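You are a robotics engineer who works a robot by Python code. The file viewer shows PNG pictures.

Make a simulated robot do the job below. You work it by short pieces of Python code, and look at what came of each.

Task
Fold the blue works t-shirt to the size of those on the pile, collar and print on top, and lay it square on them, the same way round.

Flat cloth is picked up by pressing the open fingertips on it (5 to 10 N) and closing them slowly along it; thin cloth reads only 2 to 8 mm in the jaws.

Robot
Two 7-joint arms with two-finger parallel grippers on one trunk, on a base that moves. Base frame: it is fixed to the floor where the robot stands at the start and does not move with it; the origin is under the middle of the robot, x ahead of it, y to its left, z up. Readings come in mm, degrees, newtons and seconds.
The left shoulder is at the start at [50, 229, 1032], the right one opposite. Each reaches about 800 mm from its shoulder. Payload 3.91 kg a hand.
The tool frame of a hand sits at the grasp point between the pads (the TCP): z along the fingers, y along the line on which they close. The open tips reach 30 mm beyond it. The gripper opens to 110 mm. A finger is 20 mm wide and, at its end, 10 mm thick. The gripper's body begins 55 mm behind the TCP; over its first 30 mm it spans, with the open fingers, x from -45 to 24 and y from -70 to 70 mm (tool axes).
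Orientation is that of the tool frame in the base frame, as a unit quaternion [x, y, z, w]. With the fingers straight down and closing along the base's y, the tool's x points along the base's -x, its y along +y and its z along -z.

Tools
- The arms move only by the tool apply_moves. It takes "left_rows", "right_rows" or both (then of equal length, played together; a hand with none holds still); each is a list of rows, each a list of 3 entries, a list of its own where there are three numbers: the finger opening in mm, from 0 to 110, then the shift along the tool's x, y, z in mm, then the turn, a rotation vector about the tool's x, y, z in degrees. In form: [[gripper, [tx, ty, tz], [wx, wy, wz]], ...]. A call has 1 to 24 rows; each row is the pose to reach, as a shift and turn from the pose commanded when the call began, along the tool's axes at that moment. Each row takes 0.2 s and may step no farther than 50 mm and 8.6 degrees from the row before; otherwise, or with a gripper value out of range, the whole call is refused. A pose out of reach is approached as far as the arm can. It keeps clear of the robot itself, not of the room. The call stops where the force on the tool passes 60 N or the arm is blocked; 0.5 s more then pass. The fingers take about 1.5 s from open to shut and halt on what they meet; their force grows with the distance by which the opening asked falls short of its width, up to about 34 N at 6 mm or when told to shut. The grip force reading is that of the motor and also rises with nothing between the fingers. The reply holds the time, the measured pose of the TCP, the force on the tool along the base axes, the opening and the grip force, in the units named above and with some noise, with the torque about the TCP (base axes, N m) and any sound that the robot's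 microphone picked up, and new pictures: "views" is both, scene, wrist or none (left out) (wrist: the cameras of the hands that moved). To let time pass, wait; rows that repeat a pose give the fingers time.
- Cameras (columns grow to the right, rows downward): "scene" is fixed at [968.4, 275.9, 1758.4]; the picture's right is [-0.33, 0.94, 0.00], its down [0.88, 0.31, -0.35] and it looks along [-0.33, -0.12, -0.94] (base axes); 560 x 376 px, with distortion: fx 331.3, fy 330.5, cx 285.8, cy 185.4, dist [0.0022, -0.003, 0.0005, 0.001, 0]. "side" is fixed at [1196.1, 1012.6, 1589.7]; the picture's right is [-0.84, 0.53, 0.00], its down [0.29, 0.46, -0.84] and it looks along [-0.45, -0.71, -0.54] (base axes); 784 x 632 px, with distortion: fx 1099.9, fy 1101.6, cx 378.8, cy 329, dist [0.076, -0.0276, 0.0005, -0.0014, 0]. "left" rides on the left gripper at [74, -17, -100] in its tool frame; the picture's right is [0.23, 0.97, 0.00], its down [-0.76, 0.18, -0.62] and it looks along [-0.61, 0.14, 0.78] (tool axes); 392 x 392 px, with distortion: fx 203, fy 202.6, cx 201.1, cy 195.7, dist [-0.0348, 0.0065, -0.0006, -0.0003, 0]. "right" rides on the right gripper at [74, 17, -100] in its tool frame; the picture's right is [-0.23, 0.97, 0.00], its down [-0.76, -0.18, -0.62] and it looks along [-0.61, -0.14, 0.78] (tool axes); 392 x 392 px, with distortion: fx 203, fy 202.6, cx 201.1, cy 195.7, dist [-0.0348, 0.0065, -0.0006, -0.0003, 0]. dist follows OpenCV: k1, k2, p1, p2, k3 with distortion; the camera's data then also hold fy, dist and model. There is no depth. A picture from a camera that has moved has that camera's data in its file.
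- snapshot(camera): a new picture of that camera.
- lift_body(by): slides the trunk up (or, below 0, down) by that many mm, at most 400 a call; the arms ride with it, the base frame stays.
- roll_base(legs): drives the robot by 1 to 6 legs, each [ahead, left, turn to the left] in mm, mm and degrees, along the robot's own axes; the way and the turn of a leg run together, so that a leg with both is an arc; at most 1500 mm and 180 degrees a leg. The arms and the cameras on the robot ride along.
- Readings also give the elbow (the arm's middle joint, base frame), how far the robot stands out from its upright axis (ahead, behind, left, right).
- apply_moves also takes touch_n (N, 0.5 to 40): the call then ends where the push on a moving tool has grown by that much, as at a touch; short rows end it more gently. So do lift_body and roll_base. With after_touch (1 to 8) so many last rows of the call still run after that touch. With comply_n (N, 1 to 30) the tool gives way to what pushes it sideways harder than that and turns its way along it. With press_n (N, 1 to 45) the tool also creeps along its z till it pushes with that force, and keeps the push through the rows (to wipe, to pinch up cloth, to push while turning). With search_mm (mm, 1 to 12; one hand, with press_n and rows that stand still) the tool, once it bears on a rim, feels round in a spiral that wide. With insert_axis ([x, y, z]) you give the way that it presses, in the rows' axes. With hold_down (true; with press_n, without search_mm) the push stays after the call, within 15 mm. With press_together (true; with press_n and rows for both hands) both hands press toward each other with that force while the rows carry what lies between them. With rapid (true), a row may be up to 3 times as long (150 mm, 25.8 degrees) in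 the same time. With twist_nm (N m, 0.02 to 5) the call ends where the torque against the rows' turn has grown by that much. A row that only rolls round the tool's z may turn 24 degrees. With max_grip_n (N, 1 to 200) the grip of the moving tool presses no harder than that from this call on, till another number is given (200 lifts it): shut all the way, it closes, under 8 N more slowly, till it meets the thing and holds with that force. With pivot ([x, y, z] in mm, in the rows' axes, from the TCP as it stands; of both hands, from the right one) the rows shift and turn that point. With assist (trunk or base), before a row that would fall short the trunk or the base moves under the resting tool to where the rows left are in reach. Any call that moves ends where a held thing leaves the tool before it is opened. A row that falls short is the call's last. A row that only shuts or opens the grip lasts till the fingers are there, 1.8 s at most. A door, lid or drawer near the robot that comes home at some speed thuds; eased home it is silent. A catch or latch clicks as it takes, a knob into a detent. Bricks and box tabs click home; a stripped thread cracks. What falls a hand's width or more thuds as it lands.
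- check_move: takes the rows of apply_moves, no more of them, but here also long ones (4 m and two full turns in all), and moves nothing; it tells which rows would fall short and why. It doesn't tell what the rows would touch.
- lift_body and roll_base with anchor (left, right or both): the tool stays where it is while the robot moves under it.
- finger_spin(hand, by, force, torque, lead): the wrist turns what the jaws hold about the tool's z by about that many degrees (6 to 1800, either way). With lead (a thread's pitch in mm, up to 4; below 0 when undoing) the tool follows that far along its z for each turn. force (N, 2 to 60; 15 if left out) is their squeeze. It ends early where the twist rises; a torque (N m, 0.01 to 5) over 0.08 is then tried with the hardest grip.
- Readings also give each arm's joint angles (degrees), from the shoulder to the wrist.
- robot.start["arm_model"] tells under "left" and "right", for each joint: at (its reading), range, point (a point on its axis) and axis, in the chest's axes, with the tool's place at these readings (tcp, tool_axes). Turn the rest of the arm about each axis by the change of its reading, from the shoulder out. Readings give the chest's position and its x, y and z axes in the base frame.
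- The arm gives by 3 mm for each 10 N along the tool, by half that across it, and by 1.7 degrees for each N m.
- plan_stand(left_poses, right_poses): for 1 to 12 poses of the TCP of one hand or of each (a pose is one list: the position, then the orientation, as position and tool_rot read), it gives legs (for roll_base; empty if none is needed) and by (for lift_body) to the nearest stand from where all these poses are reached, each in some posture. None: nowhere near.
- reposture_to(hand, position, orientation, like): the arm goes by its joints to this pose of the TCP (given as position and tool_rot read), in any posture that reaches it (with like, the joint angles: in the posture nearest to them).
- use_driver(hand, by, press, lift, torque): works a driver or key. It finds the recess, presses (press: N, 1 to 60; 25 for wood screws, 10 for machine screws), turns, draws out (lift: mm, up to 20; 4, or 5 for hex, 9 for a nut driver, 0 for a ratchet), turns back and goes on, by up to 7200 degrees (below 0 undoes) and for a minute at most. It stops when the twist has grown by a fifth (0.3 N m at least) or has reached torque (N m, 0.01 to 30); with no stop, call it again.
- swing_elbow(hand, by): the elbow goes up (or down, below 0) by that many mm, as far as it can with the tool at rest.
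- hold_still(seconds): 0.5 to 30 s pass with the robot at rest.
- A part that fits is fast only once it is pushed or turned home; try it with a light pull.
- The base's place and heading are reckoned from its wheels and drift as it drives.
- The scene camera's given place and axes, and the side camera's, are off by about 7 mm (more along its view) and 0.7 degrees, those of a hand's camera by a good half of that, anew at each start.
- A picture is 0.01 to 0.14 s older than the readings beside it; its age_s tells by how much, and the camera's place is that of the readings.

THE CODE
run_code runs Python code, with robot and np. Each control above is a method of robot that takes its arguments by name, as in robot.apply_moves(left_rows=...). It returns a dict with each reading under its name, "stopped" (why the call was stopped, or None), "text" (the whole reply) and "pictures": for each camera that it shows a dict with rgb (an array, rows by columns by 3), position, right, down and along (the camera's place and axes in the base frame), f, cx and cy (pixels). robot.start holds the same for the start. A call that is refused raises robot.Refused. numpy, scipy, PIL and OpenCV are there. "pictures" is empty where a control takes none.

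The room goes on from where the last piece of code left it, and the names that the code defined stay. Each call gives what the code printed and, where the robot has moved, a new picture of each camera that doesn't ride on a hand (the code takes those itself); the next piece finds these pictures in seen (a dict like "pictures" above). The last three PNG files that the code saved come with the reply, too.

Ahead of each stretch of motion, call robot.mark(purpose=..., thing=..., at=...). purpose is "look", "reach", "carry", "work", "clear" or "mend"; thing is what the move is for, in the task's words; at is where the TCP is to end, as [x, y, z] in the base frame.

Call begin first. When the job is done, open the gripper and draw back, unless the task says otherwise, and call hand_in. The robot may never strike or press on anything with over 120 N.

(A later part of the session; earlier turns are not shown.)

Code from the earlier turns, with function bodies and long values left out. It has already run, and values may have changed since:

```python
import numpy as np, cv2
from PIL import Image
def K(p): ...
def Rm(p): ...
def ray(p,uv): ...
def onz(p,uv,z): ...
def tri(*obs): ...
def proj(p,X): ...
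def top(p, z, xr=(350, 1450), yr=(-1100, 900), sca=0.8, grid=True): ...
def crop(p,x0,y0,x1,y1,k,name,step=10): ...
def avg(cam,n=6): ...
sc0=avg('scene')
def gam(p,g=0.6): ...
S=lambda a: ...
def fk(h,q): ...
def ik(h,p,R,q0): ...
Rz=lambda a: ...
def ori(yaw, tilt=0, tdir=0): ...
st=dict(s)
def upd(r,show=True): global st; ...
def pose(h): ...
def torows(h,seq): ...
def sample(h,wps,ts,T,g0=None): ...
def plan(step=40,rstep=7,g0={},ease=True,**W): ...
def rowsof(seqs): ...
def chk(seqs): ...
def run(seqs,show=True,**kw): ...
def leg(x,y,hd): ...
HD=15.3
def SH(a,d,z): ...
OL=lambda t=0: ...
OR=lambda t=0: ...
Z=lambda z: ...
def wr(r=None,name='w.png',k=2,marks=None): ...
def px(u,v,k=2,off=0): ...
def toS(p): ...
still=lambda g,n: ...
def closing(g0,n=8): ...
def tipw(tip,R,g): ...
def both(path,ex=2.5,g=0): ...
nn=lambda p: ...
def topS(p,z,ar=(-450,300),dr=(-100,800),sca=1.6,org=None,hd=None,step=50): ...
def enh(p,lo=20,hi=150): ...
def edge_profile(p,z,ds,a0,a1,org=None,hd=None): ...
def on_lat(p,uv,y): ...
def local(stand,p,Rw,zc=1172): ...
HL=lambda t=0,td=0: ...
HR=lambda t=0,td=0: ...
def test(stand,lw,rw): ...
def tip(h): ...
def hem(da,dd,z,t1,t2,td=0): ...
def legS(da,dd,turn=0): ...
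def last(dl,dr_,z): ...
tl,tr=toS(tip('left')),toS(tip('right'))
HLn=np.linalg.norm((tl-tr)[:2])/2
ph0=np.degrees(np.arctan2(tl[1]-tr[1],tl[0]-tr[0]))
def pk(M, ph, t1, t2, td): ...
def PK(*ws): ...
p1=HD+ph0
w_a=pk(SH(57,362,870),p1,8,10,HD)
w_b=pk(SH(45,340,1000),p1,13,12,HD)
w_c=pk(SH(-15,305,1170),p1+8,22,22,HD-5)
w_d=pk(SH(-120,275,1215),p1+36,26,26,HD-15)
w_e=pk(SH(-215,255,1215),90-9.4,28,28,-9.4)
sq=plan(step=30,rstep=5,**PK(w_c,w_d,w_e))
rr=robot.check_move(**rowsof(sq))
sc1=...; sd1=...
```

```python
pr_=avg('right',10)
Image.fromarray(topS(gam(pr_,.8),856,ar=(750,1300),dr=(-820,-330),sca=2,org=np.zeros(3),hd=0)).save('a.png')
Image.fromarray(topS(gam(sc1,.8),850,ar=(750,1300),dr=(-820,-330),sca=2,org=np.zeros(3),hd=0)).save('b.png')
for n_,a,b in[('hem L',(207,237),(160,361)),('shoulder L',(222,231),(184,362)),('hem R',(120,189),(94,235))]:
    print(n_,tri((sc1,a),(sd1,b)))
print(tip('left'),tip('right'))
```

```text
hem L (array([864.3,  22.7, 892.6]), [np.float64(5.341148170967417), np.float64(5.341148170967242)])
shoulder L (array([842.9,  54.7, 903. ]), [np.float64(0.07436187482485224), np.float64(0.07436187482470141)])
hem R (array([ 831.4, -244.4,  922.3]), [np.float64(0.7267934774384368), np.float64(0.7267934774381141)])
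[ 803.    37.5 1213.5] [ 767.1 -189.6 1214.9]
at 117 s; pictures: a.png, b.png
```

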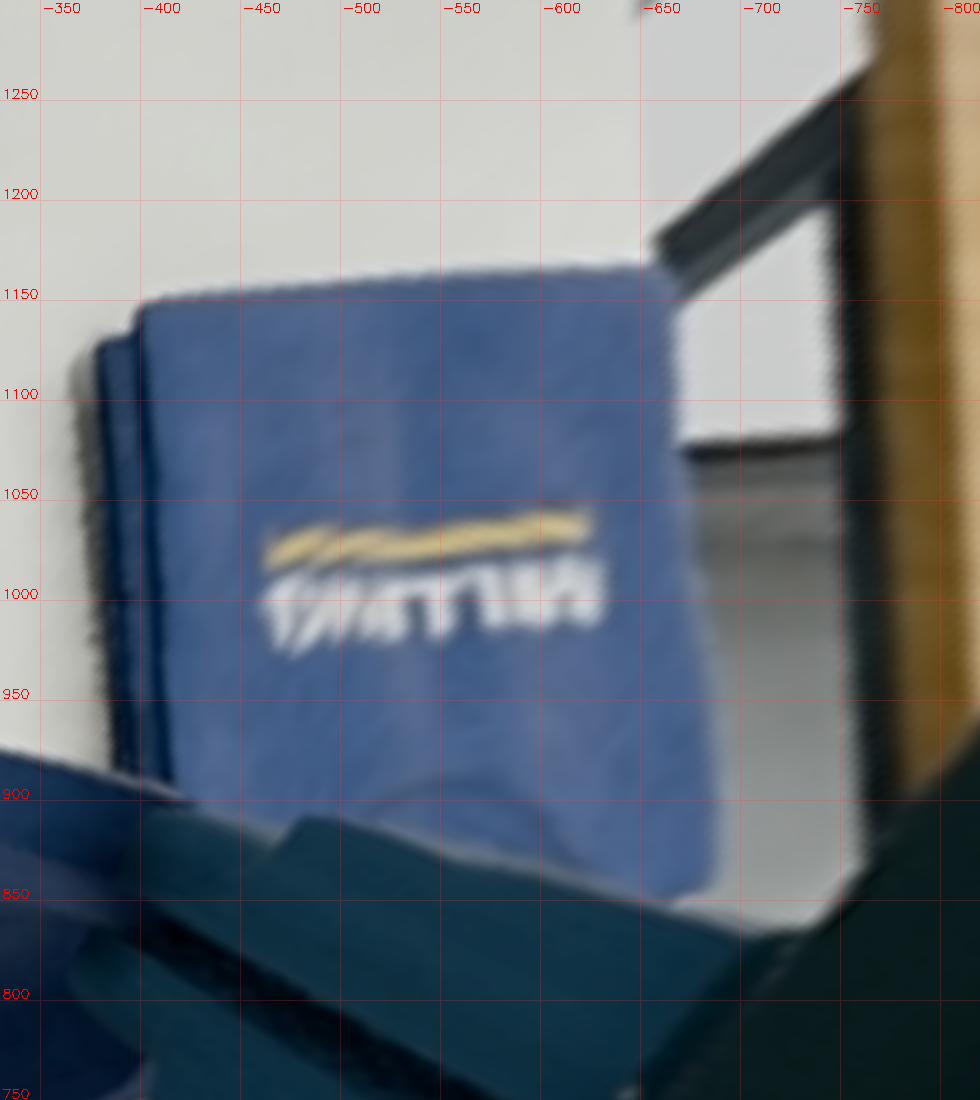

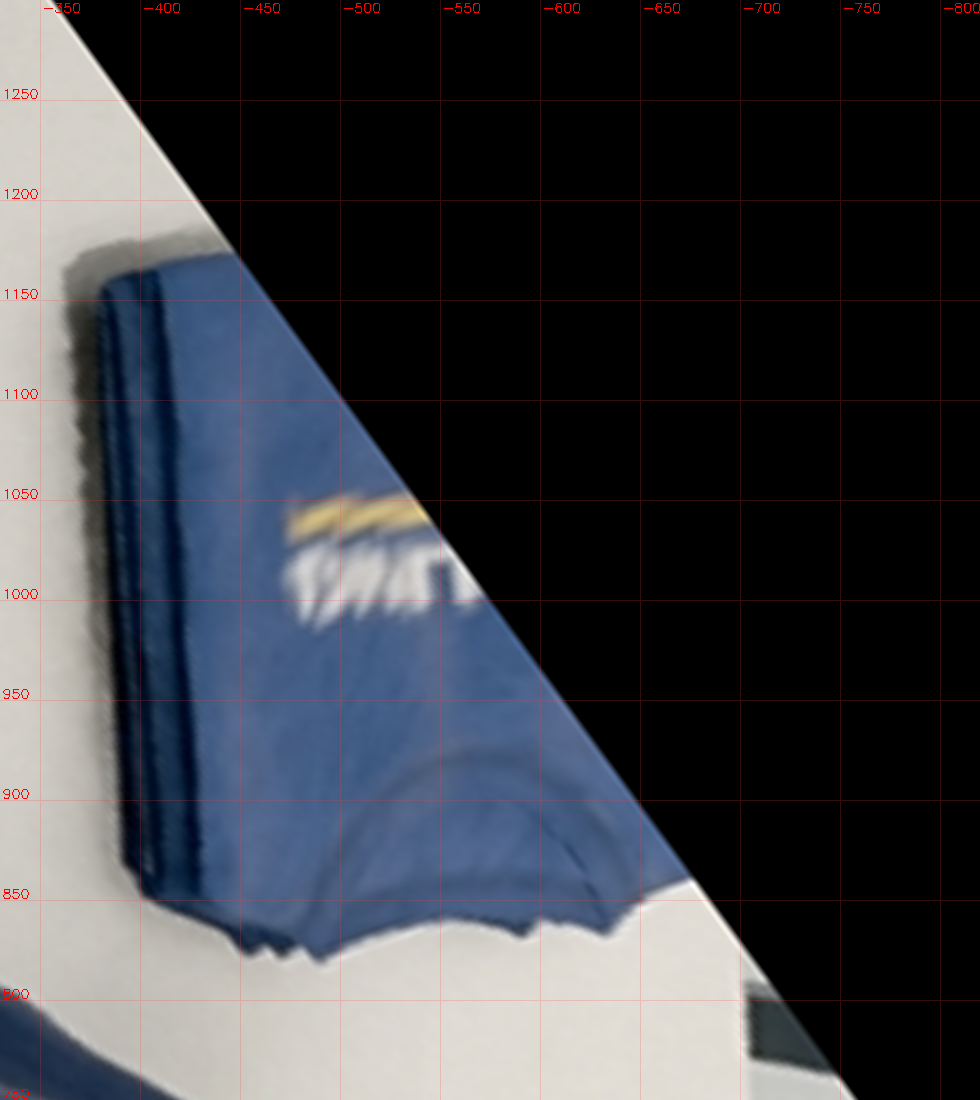

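```python
print(leg(443,-560,4.3))
r=upd(robot.roll_base(legs=[leg(443,-560,4.3)]))
print(tip('left'),tip('right'))
W=wr()
Image.fromarray(np.hstack([topS(gam(W[h],.8),850,ar=(750,1300),dr=(-800,-330),sca=1.6,org=np.zeros(3),hd=0) for h in('left','right')])).save('a.png')
```

```text
[37.56166568311209, -543.7644305420346, 13.7]
t 122.0 stopped None base [446.9, -568.7, 5.3] chest [442.6, -567.8, 1171.8]
  left [775.8, -421.0, 1239.9] F [0.3, -0.7, -0.3] gap 6.1 12.6 q [136.9, 39.2, -87.7, 121.5, -70.2, 94.6, -8.9]
  right [798.8, -649.5, 1241.3] F [0.2, 0.9, -1.0] gap 3.4 33.6 q [127.8, 37.8, -78.0, 120.7, -73.7, 101.4, -2.7]
[ 789.8 -419.5 1213.4] [ 812.7 -648.3 1214.8]
at 123 s; pictures: scene, side, w.png, a.png
```

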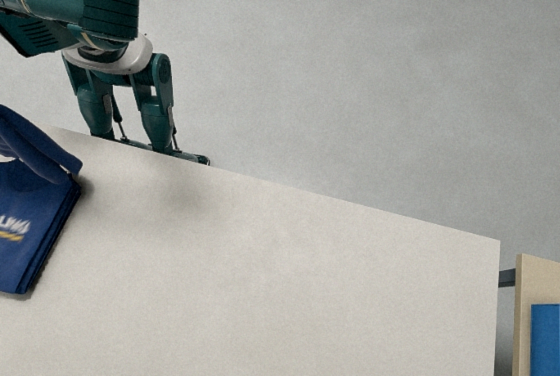

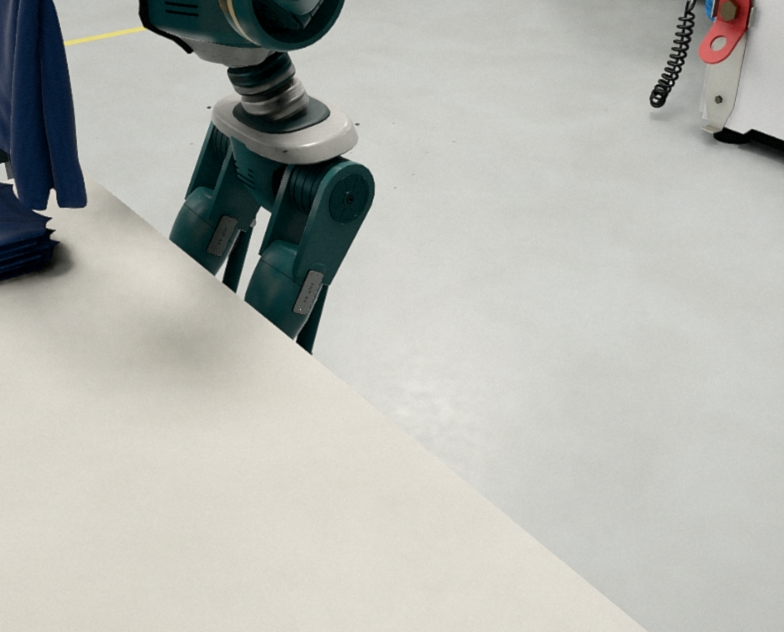

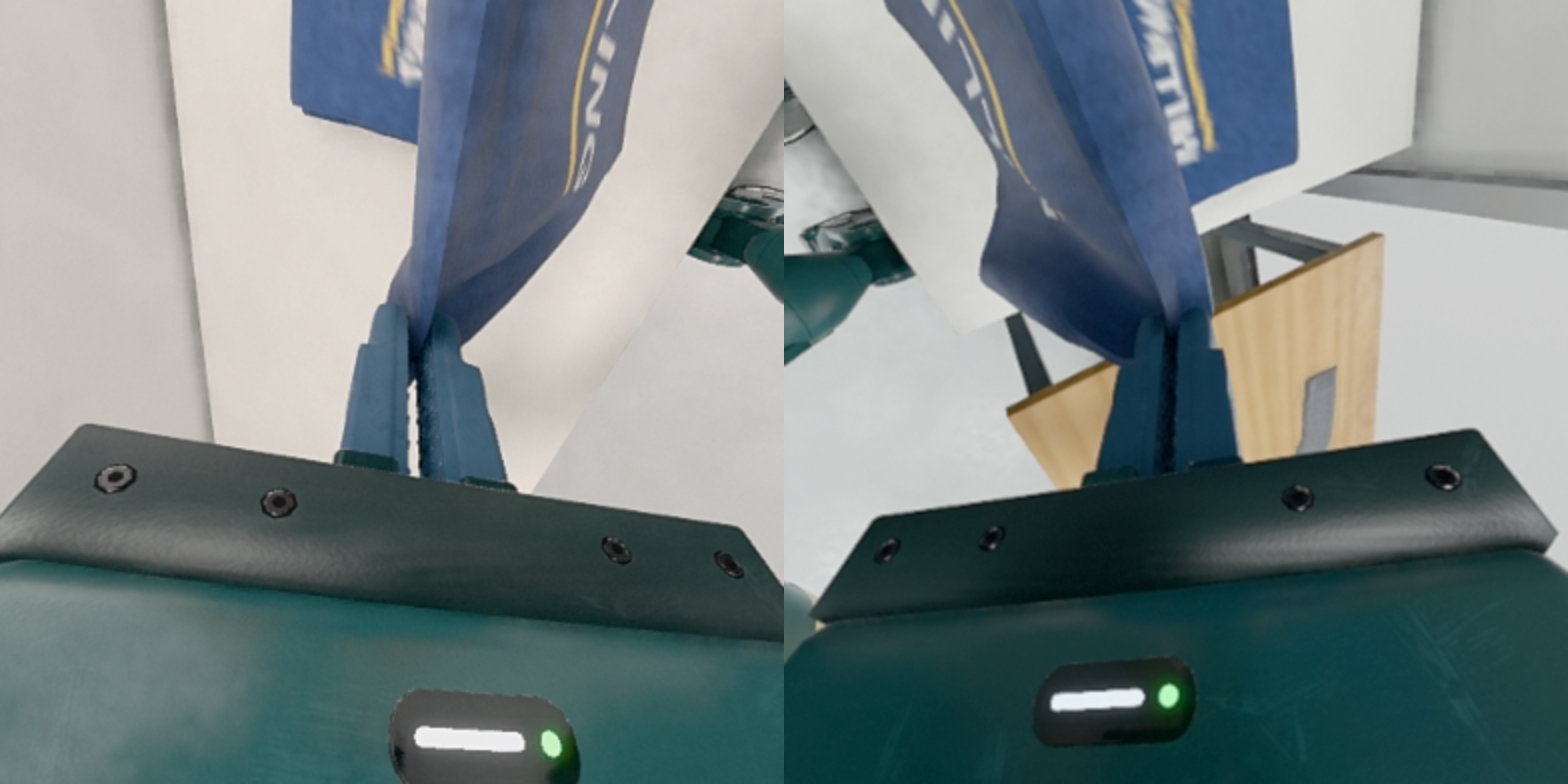

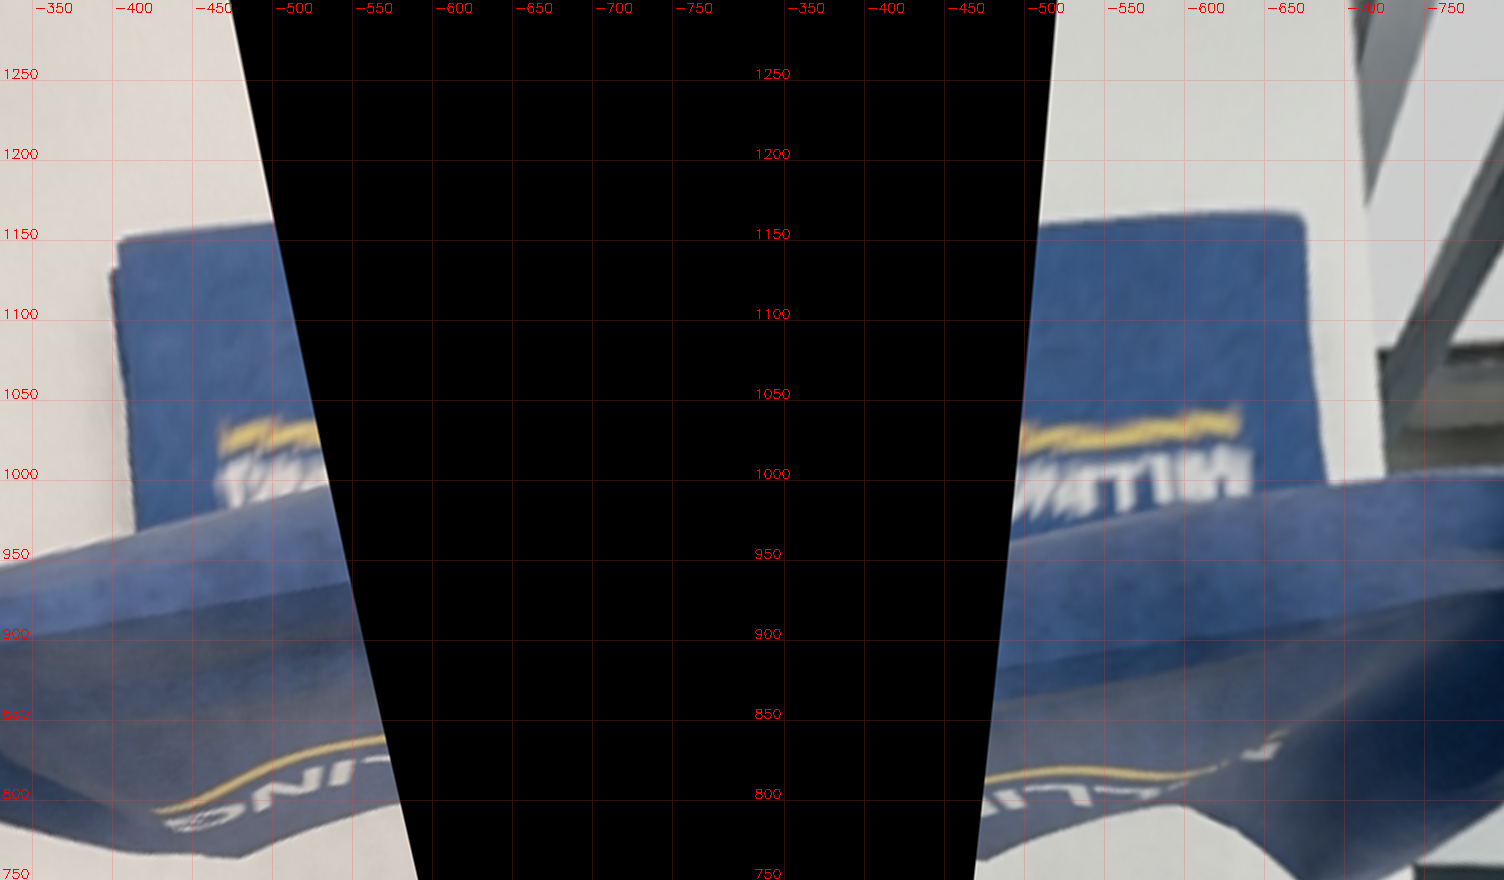

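```python
PH=4.3;PF=np.array([1170,-539,0.]);PA=Rz(PH)@[1,0,0];PD=Rz(PH)@[0,1,0]
def PP(u,v,z): return PF+u*PA+v*PD+Z(z)
def toP(p): return np.array([(p-PF)@PA,(p-PF)@PD,p[2]])
print(toP(tip('left')),toP(tip('right')))
HLn-=1
ph=PH+90-1.5
ws=[pk(PP(-398,4,1185),ph+1,27,27,PH),pk(PP(-385,4,1155),ph,26,26,PH),pk(PP(-310,4,1132),ph,24,24,PH),pk(PP(-205,4,1065),ph,22,22,PH),pk(PP(-105,4,975),ph,22,22,PH),pk(PP(-45,4,915),ph,25,25,PH)]
sq=plan(step=24,**PK(*ws));chk({h:q[:24] for h,q in sq.items()});print(len(sq['left']))
chk(plan(step=45,**PK(*ws,pk(PP(-5,4,876),ph,28,28,PH))))
sc1=avg('scene',8);sd1=avg('side',8)
crop(gam(sc1),0,90,130,310,5,'a.png');crop(gam(sd1,.5),0,100,160,300,5,'b.png',step=20)
```

```text
[-370.2  147.6 1213.4] [-364.5  -82.2 1214.8]
23 rows: every row is in reach
23
14 rows: every row is in reach
at 123 s; pictures: scene, side, a.png, b.png
```

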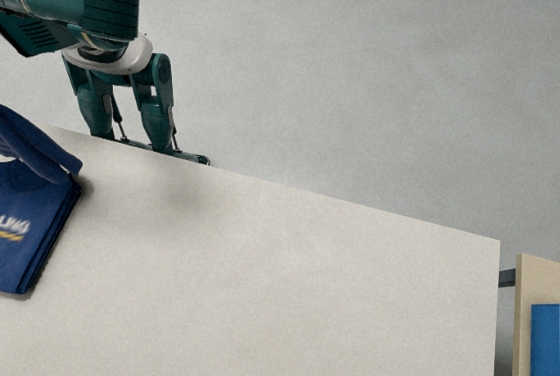

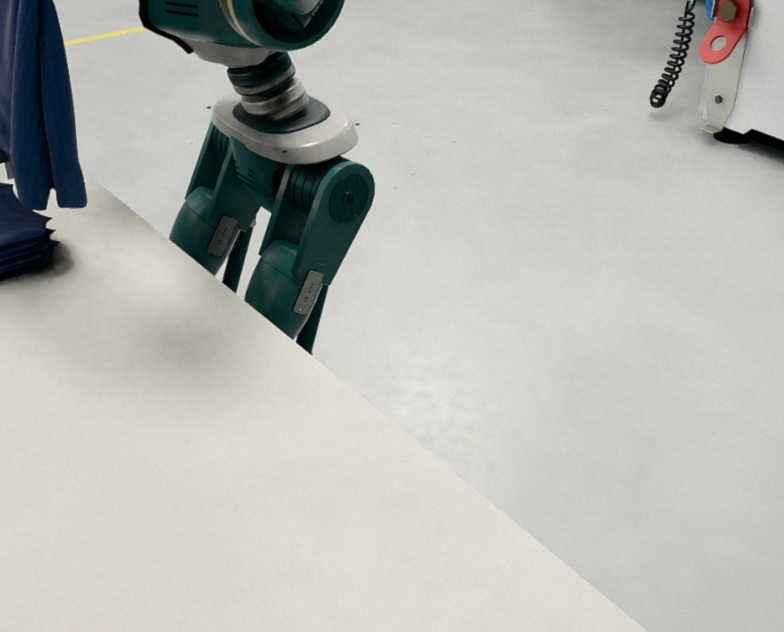

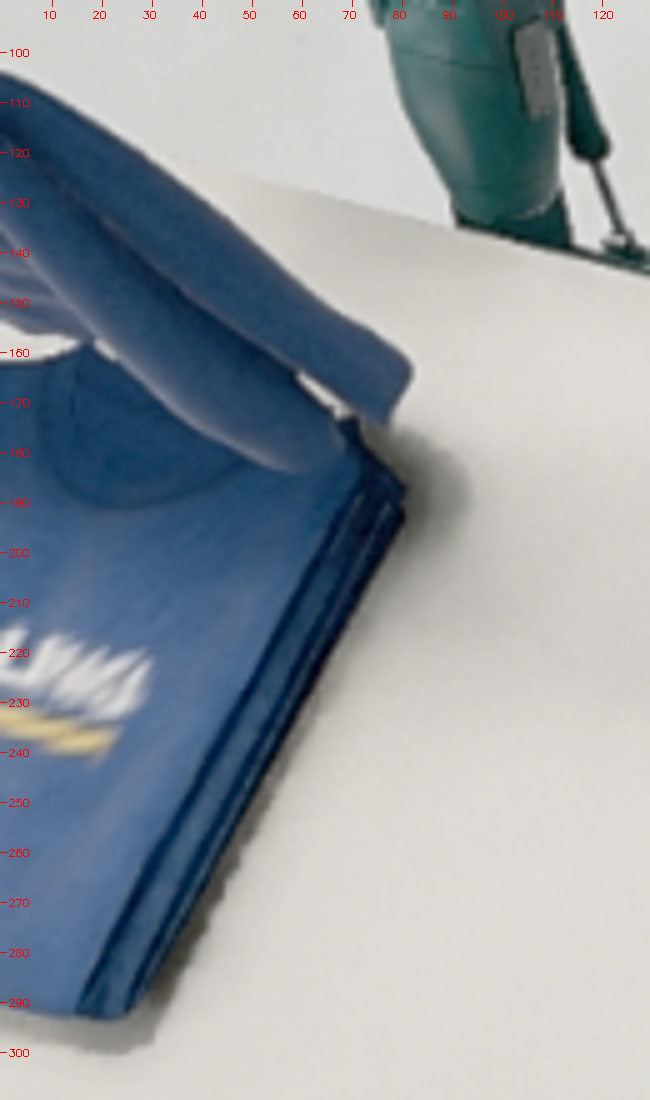

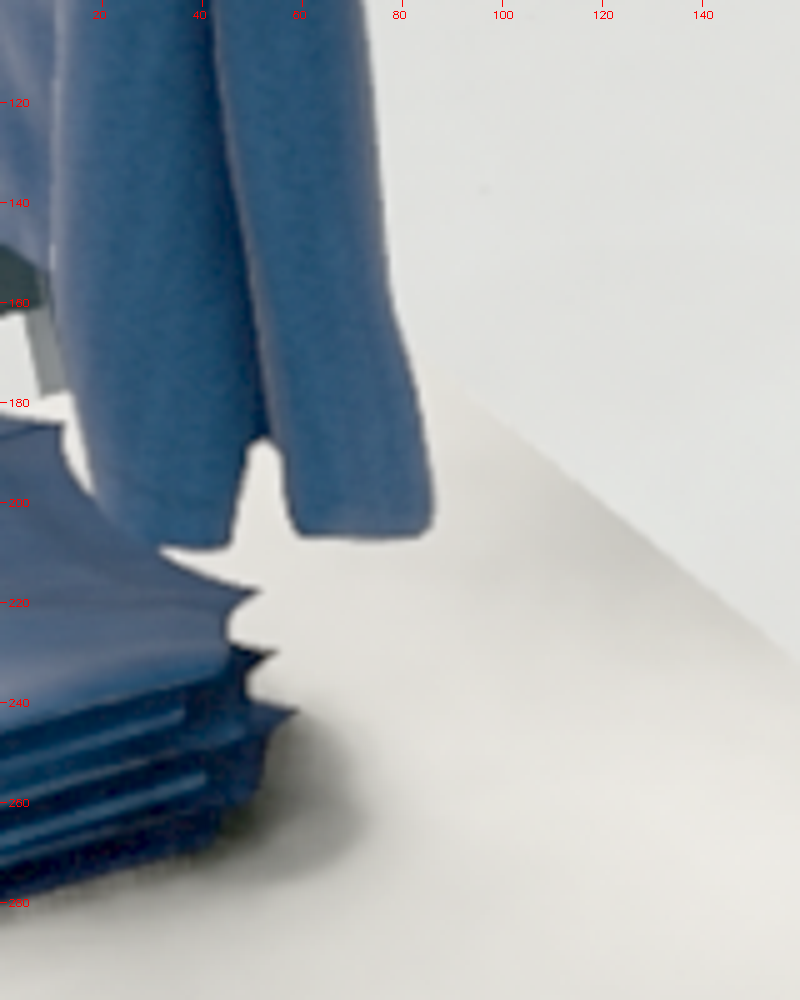

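```python
r=run(sq,views='none')
print(toP(tip('left')),toP(tip('right')))
W=wr()
sc1=avg('scene',8);sd1=avg('side',8)
crop(gam(sc1),0,120,130,320,5,'a.png');crop(gam(sd1,.5),0,130,160,300,5,'b.png',step=20)
```

```text
t 128.3 stopped None base [446.9, -568.9, 5.3] chest [442.4, -568.2, 1171.4]
  left [1106.0, -425.0, 941.7] F [-0.3, -0.2, 0.3] gap 6.1 13.0 q [91.5, 9.6, -107.0, 52.3, -97.0, 59.5, -46.8]
  right [1116.9, -653.5, 942.1] F [-0.2, 0.1, -0.4] gap 3.4 34.0 q [88.1, 21.4, -98.2, 62.3, -105.7, 63.2, -38.7]
[-42.6 118.6 914.5] [ -48.8 -110.2  914.9]
at 128 s; pictures: scene, side, w.png, a.png, b.png
```

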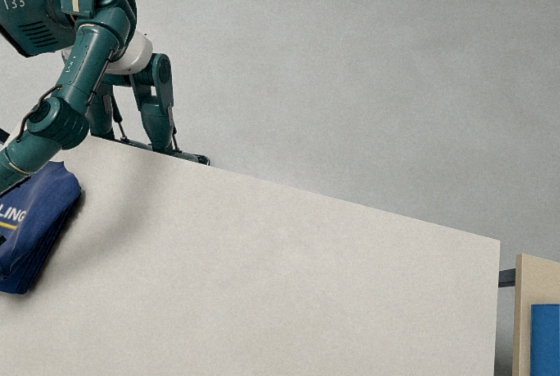

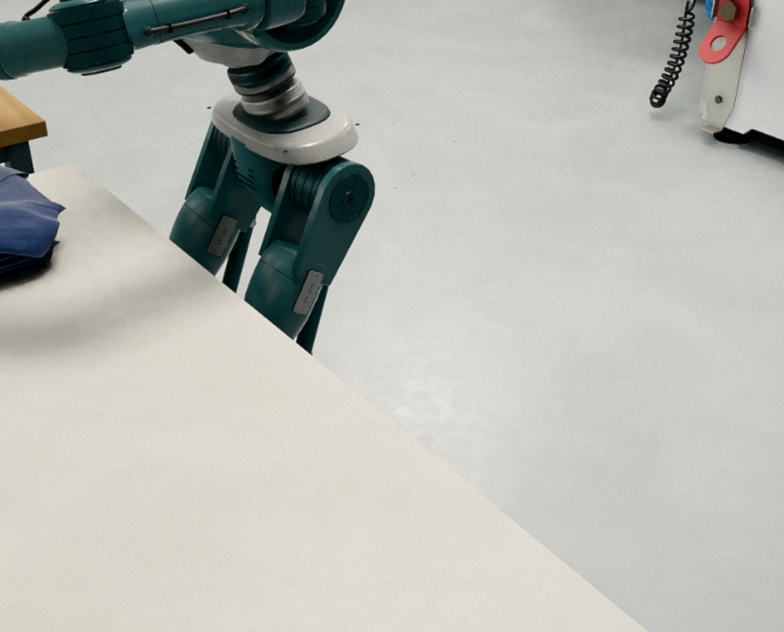

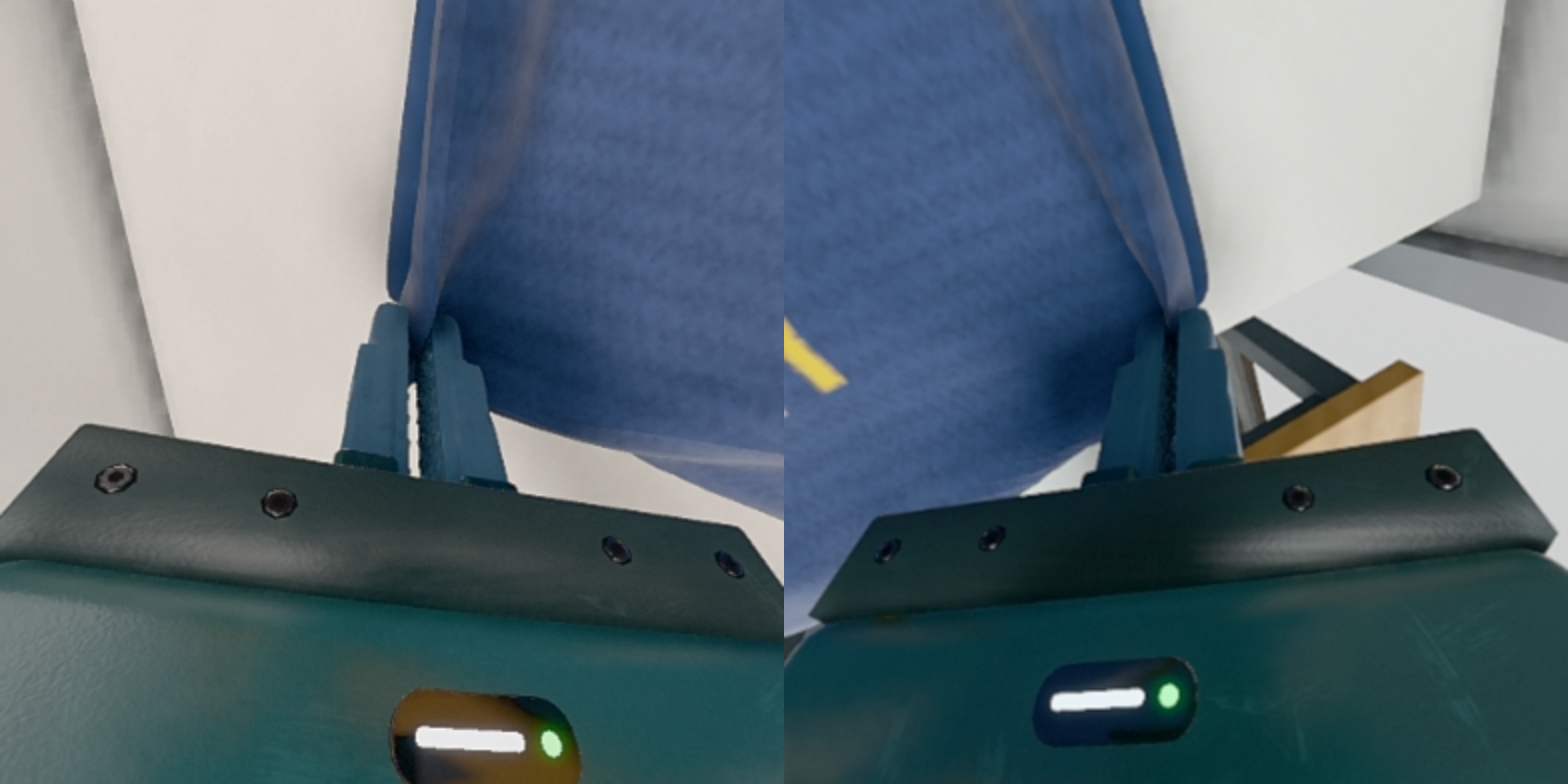

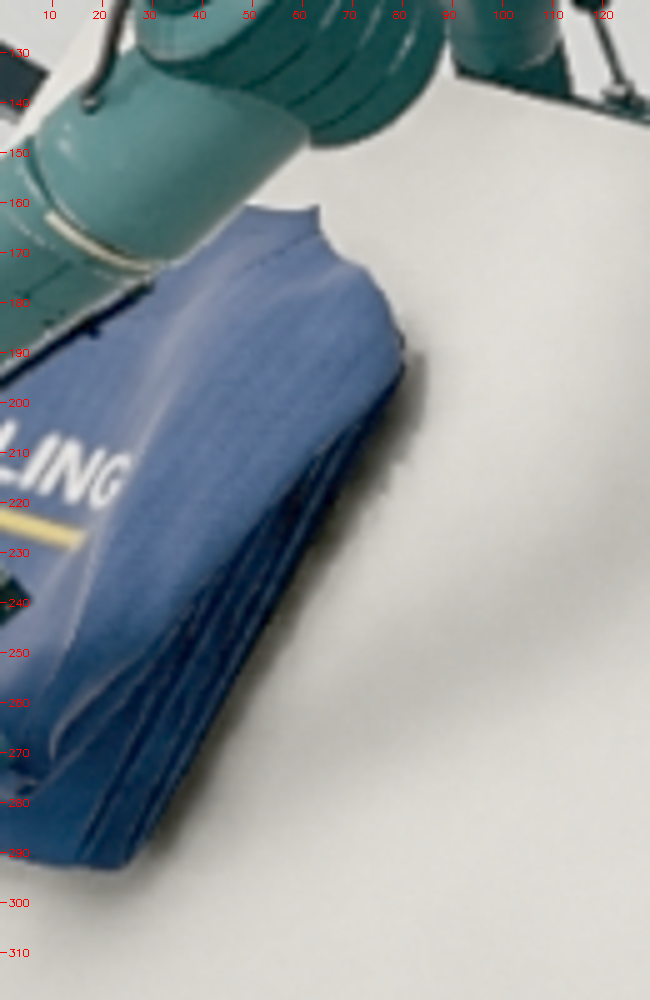

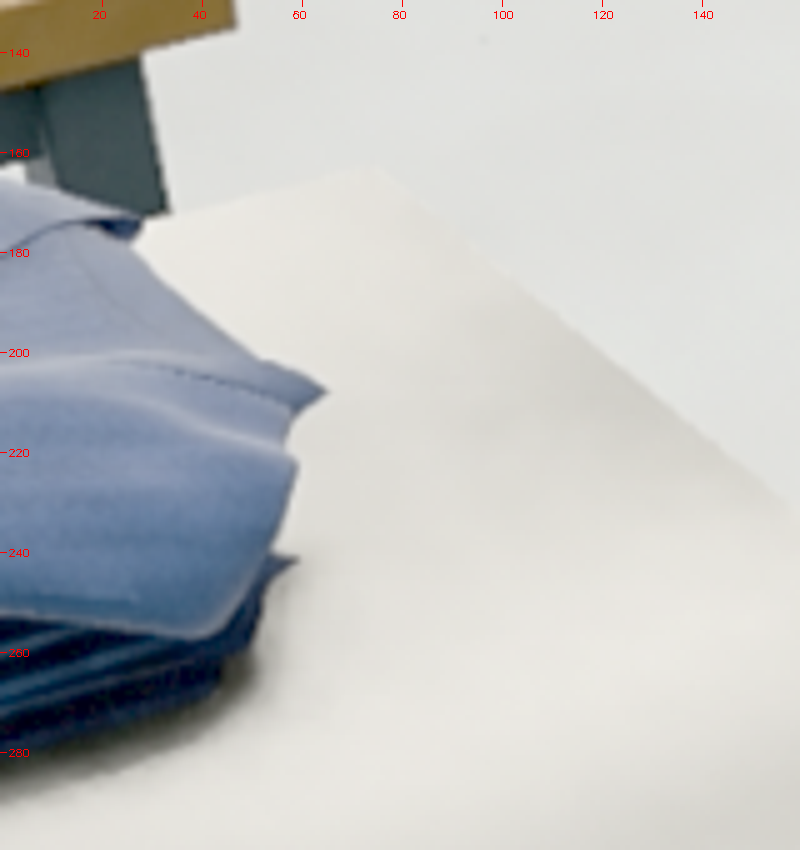

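```python
for n_,a,b in[('neck L',(63.3,160.5),(65.3,208)),('bump',(72.5,173),(59.5,222)),('shoulder',(80,192),(41,257)),('pile neck L',(61,168.2),(52.5,217.7)),('pile shoulder',(73,185),(45,232))]:
    x,e=tri((sc1,a),(sd1,b));print(n_,x,toP(x),np.round(e,1))
for z in(860,880,900): print(z,'bar end R cam',toP(onz(W['right'],px(838,388,2,784),z)),'scene bar end',toP(onz(sc1,(16,228),z)),'neck R side',toP(onz(sd1,(28,174),z-30)))
print('pile bar end',toP(onz(sc0,(22,238),850)),'pile neck R',toP(np.array([828.2,-654.3,828.5])))
for z in(860,875):
    print('L side',[toP(onz(W['left'],px(u,v),z)) for u,v in[(495,414),(625,452),(783,520)]])
    print('R side',[toP(onz(W['right'],px(u,v,2,784),z)) for u,v in[(1098,443),(1020,495),(790,633)]])
print('pile far L',toP(onz(W['left'],px(390,295),850)),'R',toP(onz(W['right'],px(1205,295,2,784),850)))
```

```text
neck L [ 792.5 -505.3  839.7] [-373.9   62.   839.7] [0.3 0.3]
bump [ 819.8 -449.3  848.1] [-342.5  115.7  848.1] [0.5 0.5]
shoulder [ 861.6 -419.2  816.7] [-298.5  142.6  816.7] [0.1 0.1]
pile neck L [ 814.3 -506.6  828.7] [-352.3   58.9  828.7] [0.6 0.6]
pile shoulder [ 851.1 -423.3  852. ] [-309.3  139.3  852. ] [2.5 2.5]
860 bar end R cam [-178.5  -91.7  860. ] scene bar end [-149.1   52.1  860. ] neck R side [-382.  -106.6  830. ]
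880 bar end R cam [-168.2  -85.9  880. ] scene bar end [-148.9   69.3  880. ] neck R side [-368.2  -63.1  850. ]
900 bar end R cam [-157.9  -80.2  900. ] scene bar end [-148.7   86.6  900. ] neck R side [-354.4  -19.6  870. ]
pile bar end [-128.3   74.7  850. ] pile neck R [-349.5  -89.3  828.5]
L side [array([-83.3, 179.6, 860. ]), array([-147.9,  170.7,  860. ]), array([-221.1,  172.8,  860. ])]
R side [array([-103.1, -179.2,  860. ]), array([-153.2, -184.9,  860. ]), array([-286.4, -191.9,  860. ])]
L side [array([-83.6, 168.2, 875. ]), array([-142.8,  160.1,  875. ]), array([-209.8,  162. ,  875. ])]
R side [array([-101.6, -167.7,  875. ]), array([-147.5, -172.9,  875. ]), array([-269.9, -179.4,  875. ])]
pile far L [ -8.4 139.7 850. ] R [ -14.8 -133.2  850. ]
at 128 s; pictures: none, as the robot has not moved
```

```python
sc1=avg('scene',16);sd1=avg('side',16)
crop(enh(sc1,5,130),0,150,100,305,8,'a.png');crop(enh(sd1,0,150),0,150,90,300,8,'b.png',step=10)
W={h:avg(h,10) for h in('left','right')}
Image.fromarray(np.hstack([np.array(Image.fromarray(enh(W[h],20,170)['rgb'][:330]).resize((784,660),Image.BICUBIC)) for h in('left','right')])).save('w.png')
for h in W: print(toP(W[h]['position']))
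```

```text
[ -87.1   44.5 1037.7]
[ -84.4  -39.1 1042.8]
at 128 s; pictures: a.png, b.png, w.png
```

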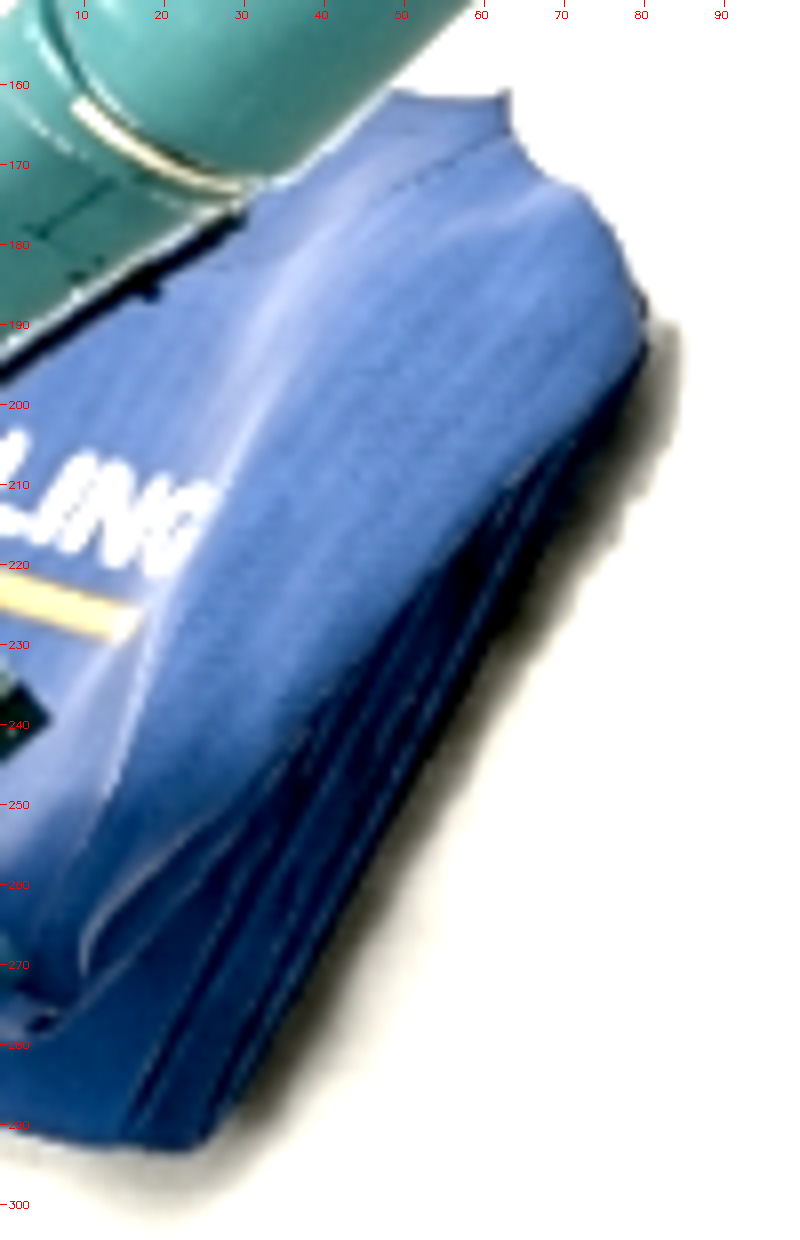

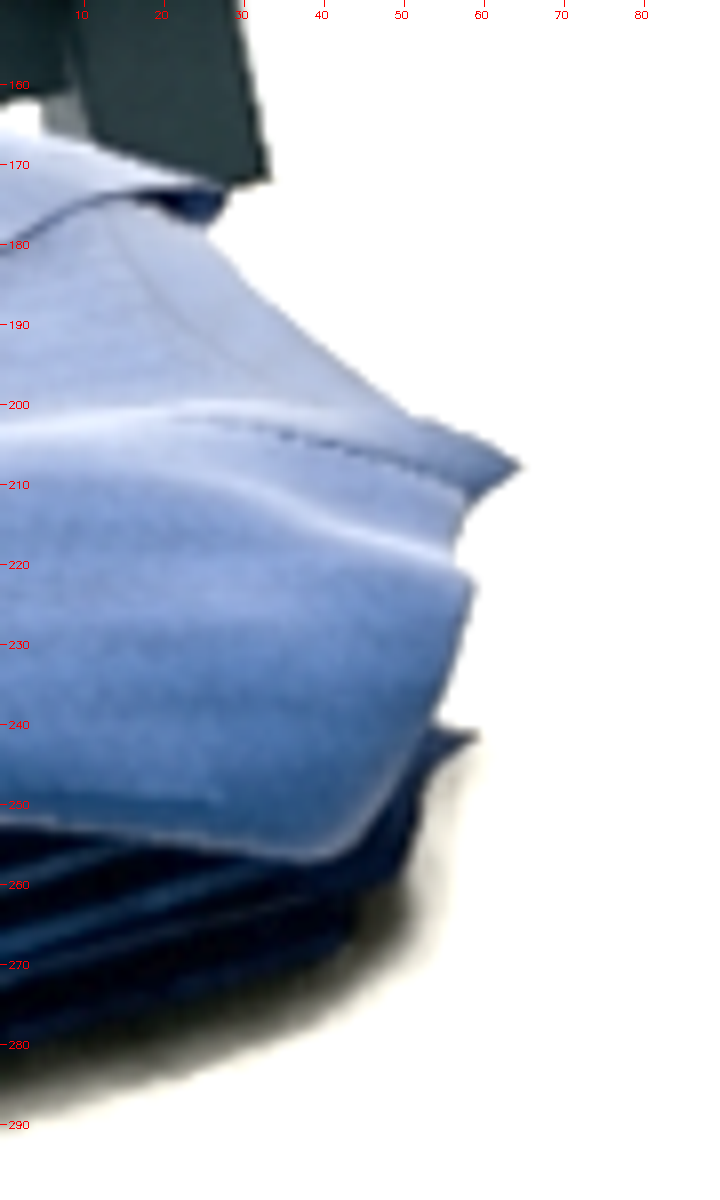

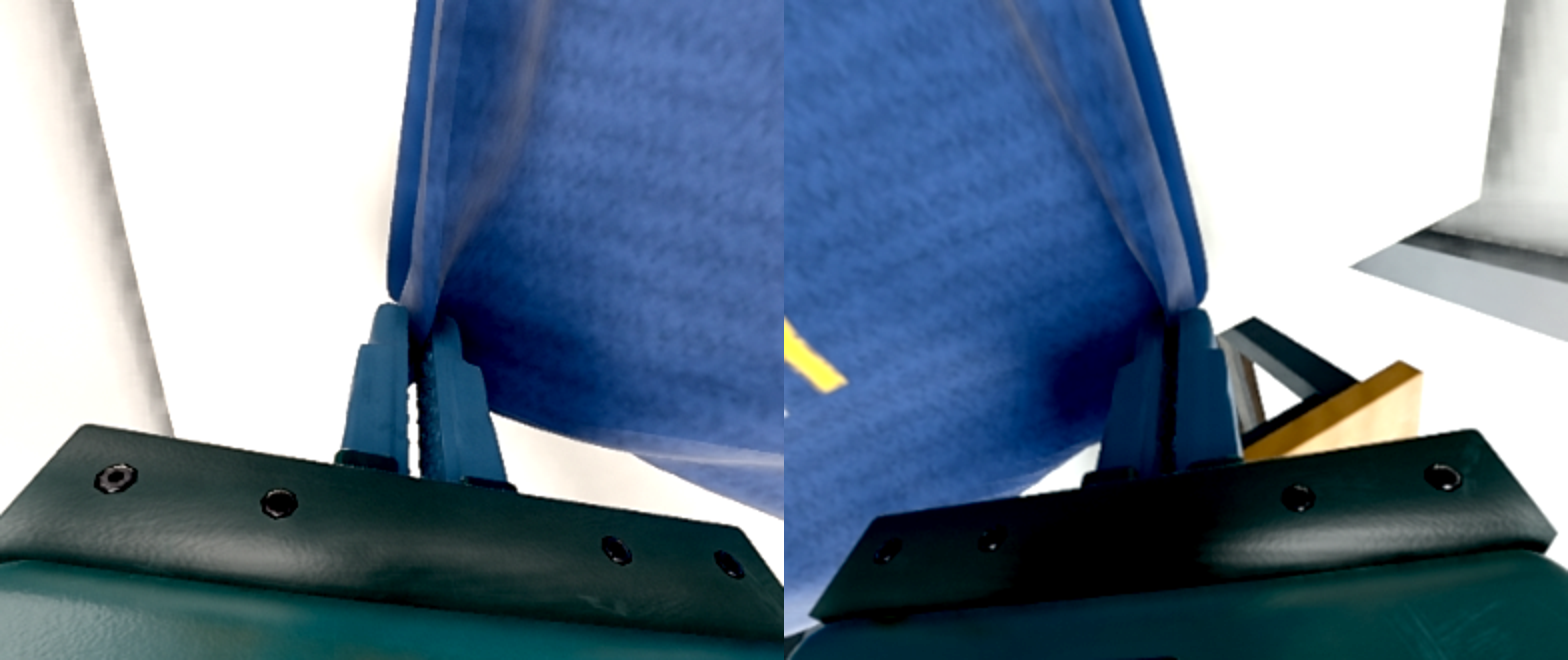

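```python
ws=[pk(PP(-26,5,903),ph,26,26,PH),pk(PP(-15,5,884),ph,27,27,PH)]
sq=plan(step=9,**PK(*ws))
r=run(sq,views='none')
print(toP(tip('left')),toP(tip('right')))
W0=W
W=wr()
sc1=avg('scene',12);sd1=avg('side',12)
crop(enh(sc1,5,130),0,150,100,305,8,'a.png');crop(enh(sd1,0,150),0,150,90,300,8,'b.png',step=10)
```

```text
t 130.1 stopped None base [446.9, -568.9, 5.3] chest [442.3, -568.2, 1171.4]
  left [1135.5, -422.7, 911.7] F [-0.5, -0.1, 0.7] gap 6.1 12.5 q [85.8, 2.9, -105.7, 35.9, -95.7, 54.8, -55.8]
  right [1146.4, -650.3, 910.9] F [-0.2, 0.3, 0.0] gap 3.4 34.5 q [84.1, 15.6, -98.2, 49.5, -106.2, 57.4, -44.2]
[-12.1 118.4 885. ] [ -18.1 -109.2  884.2]
at 130 s; pictures: scene, side, w.png, a.png, b.png
```

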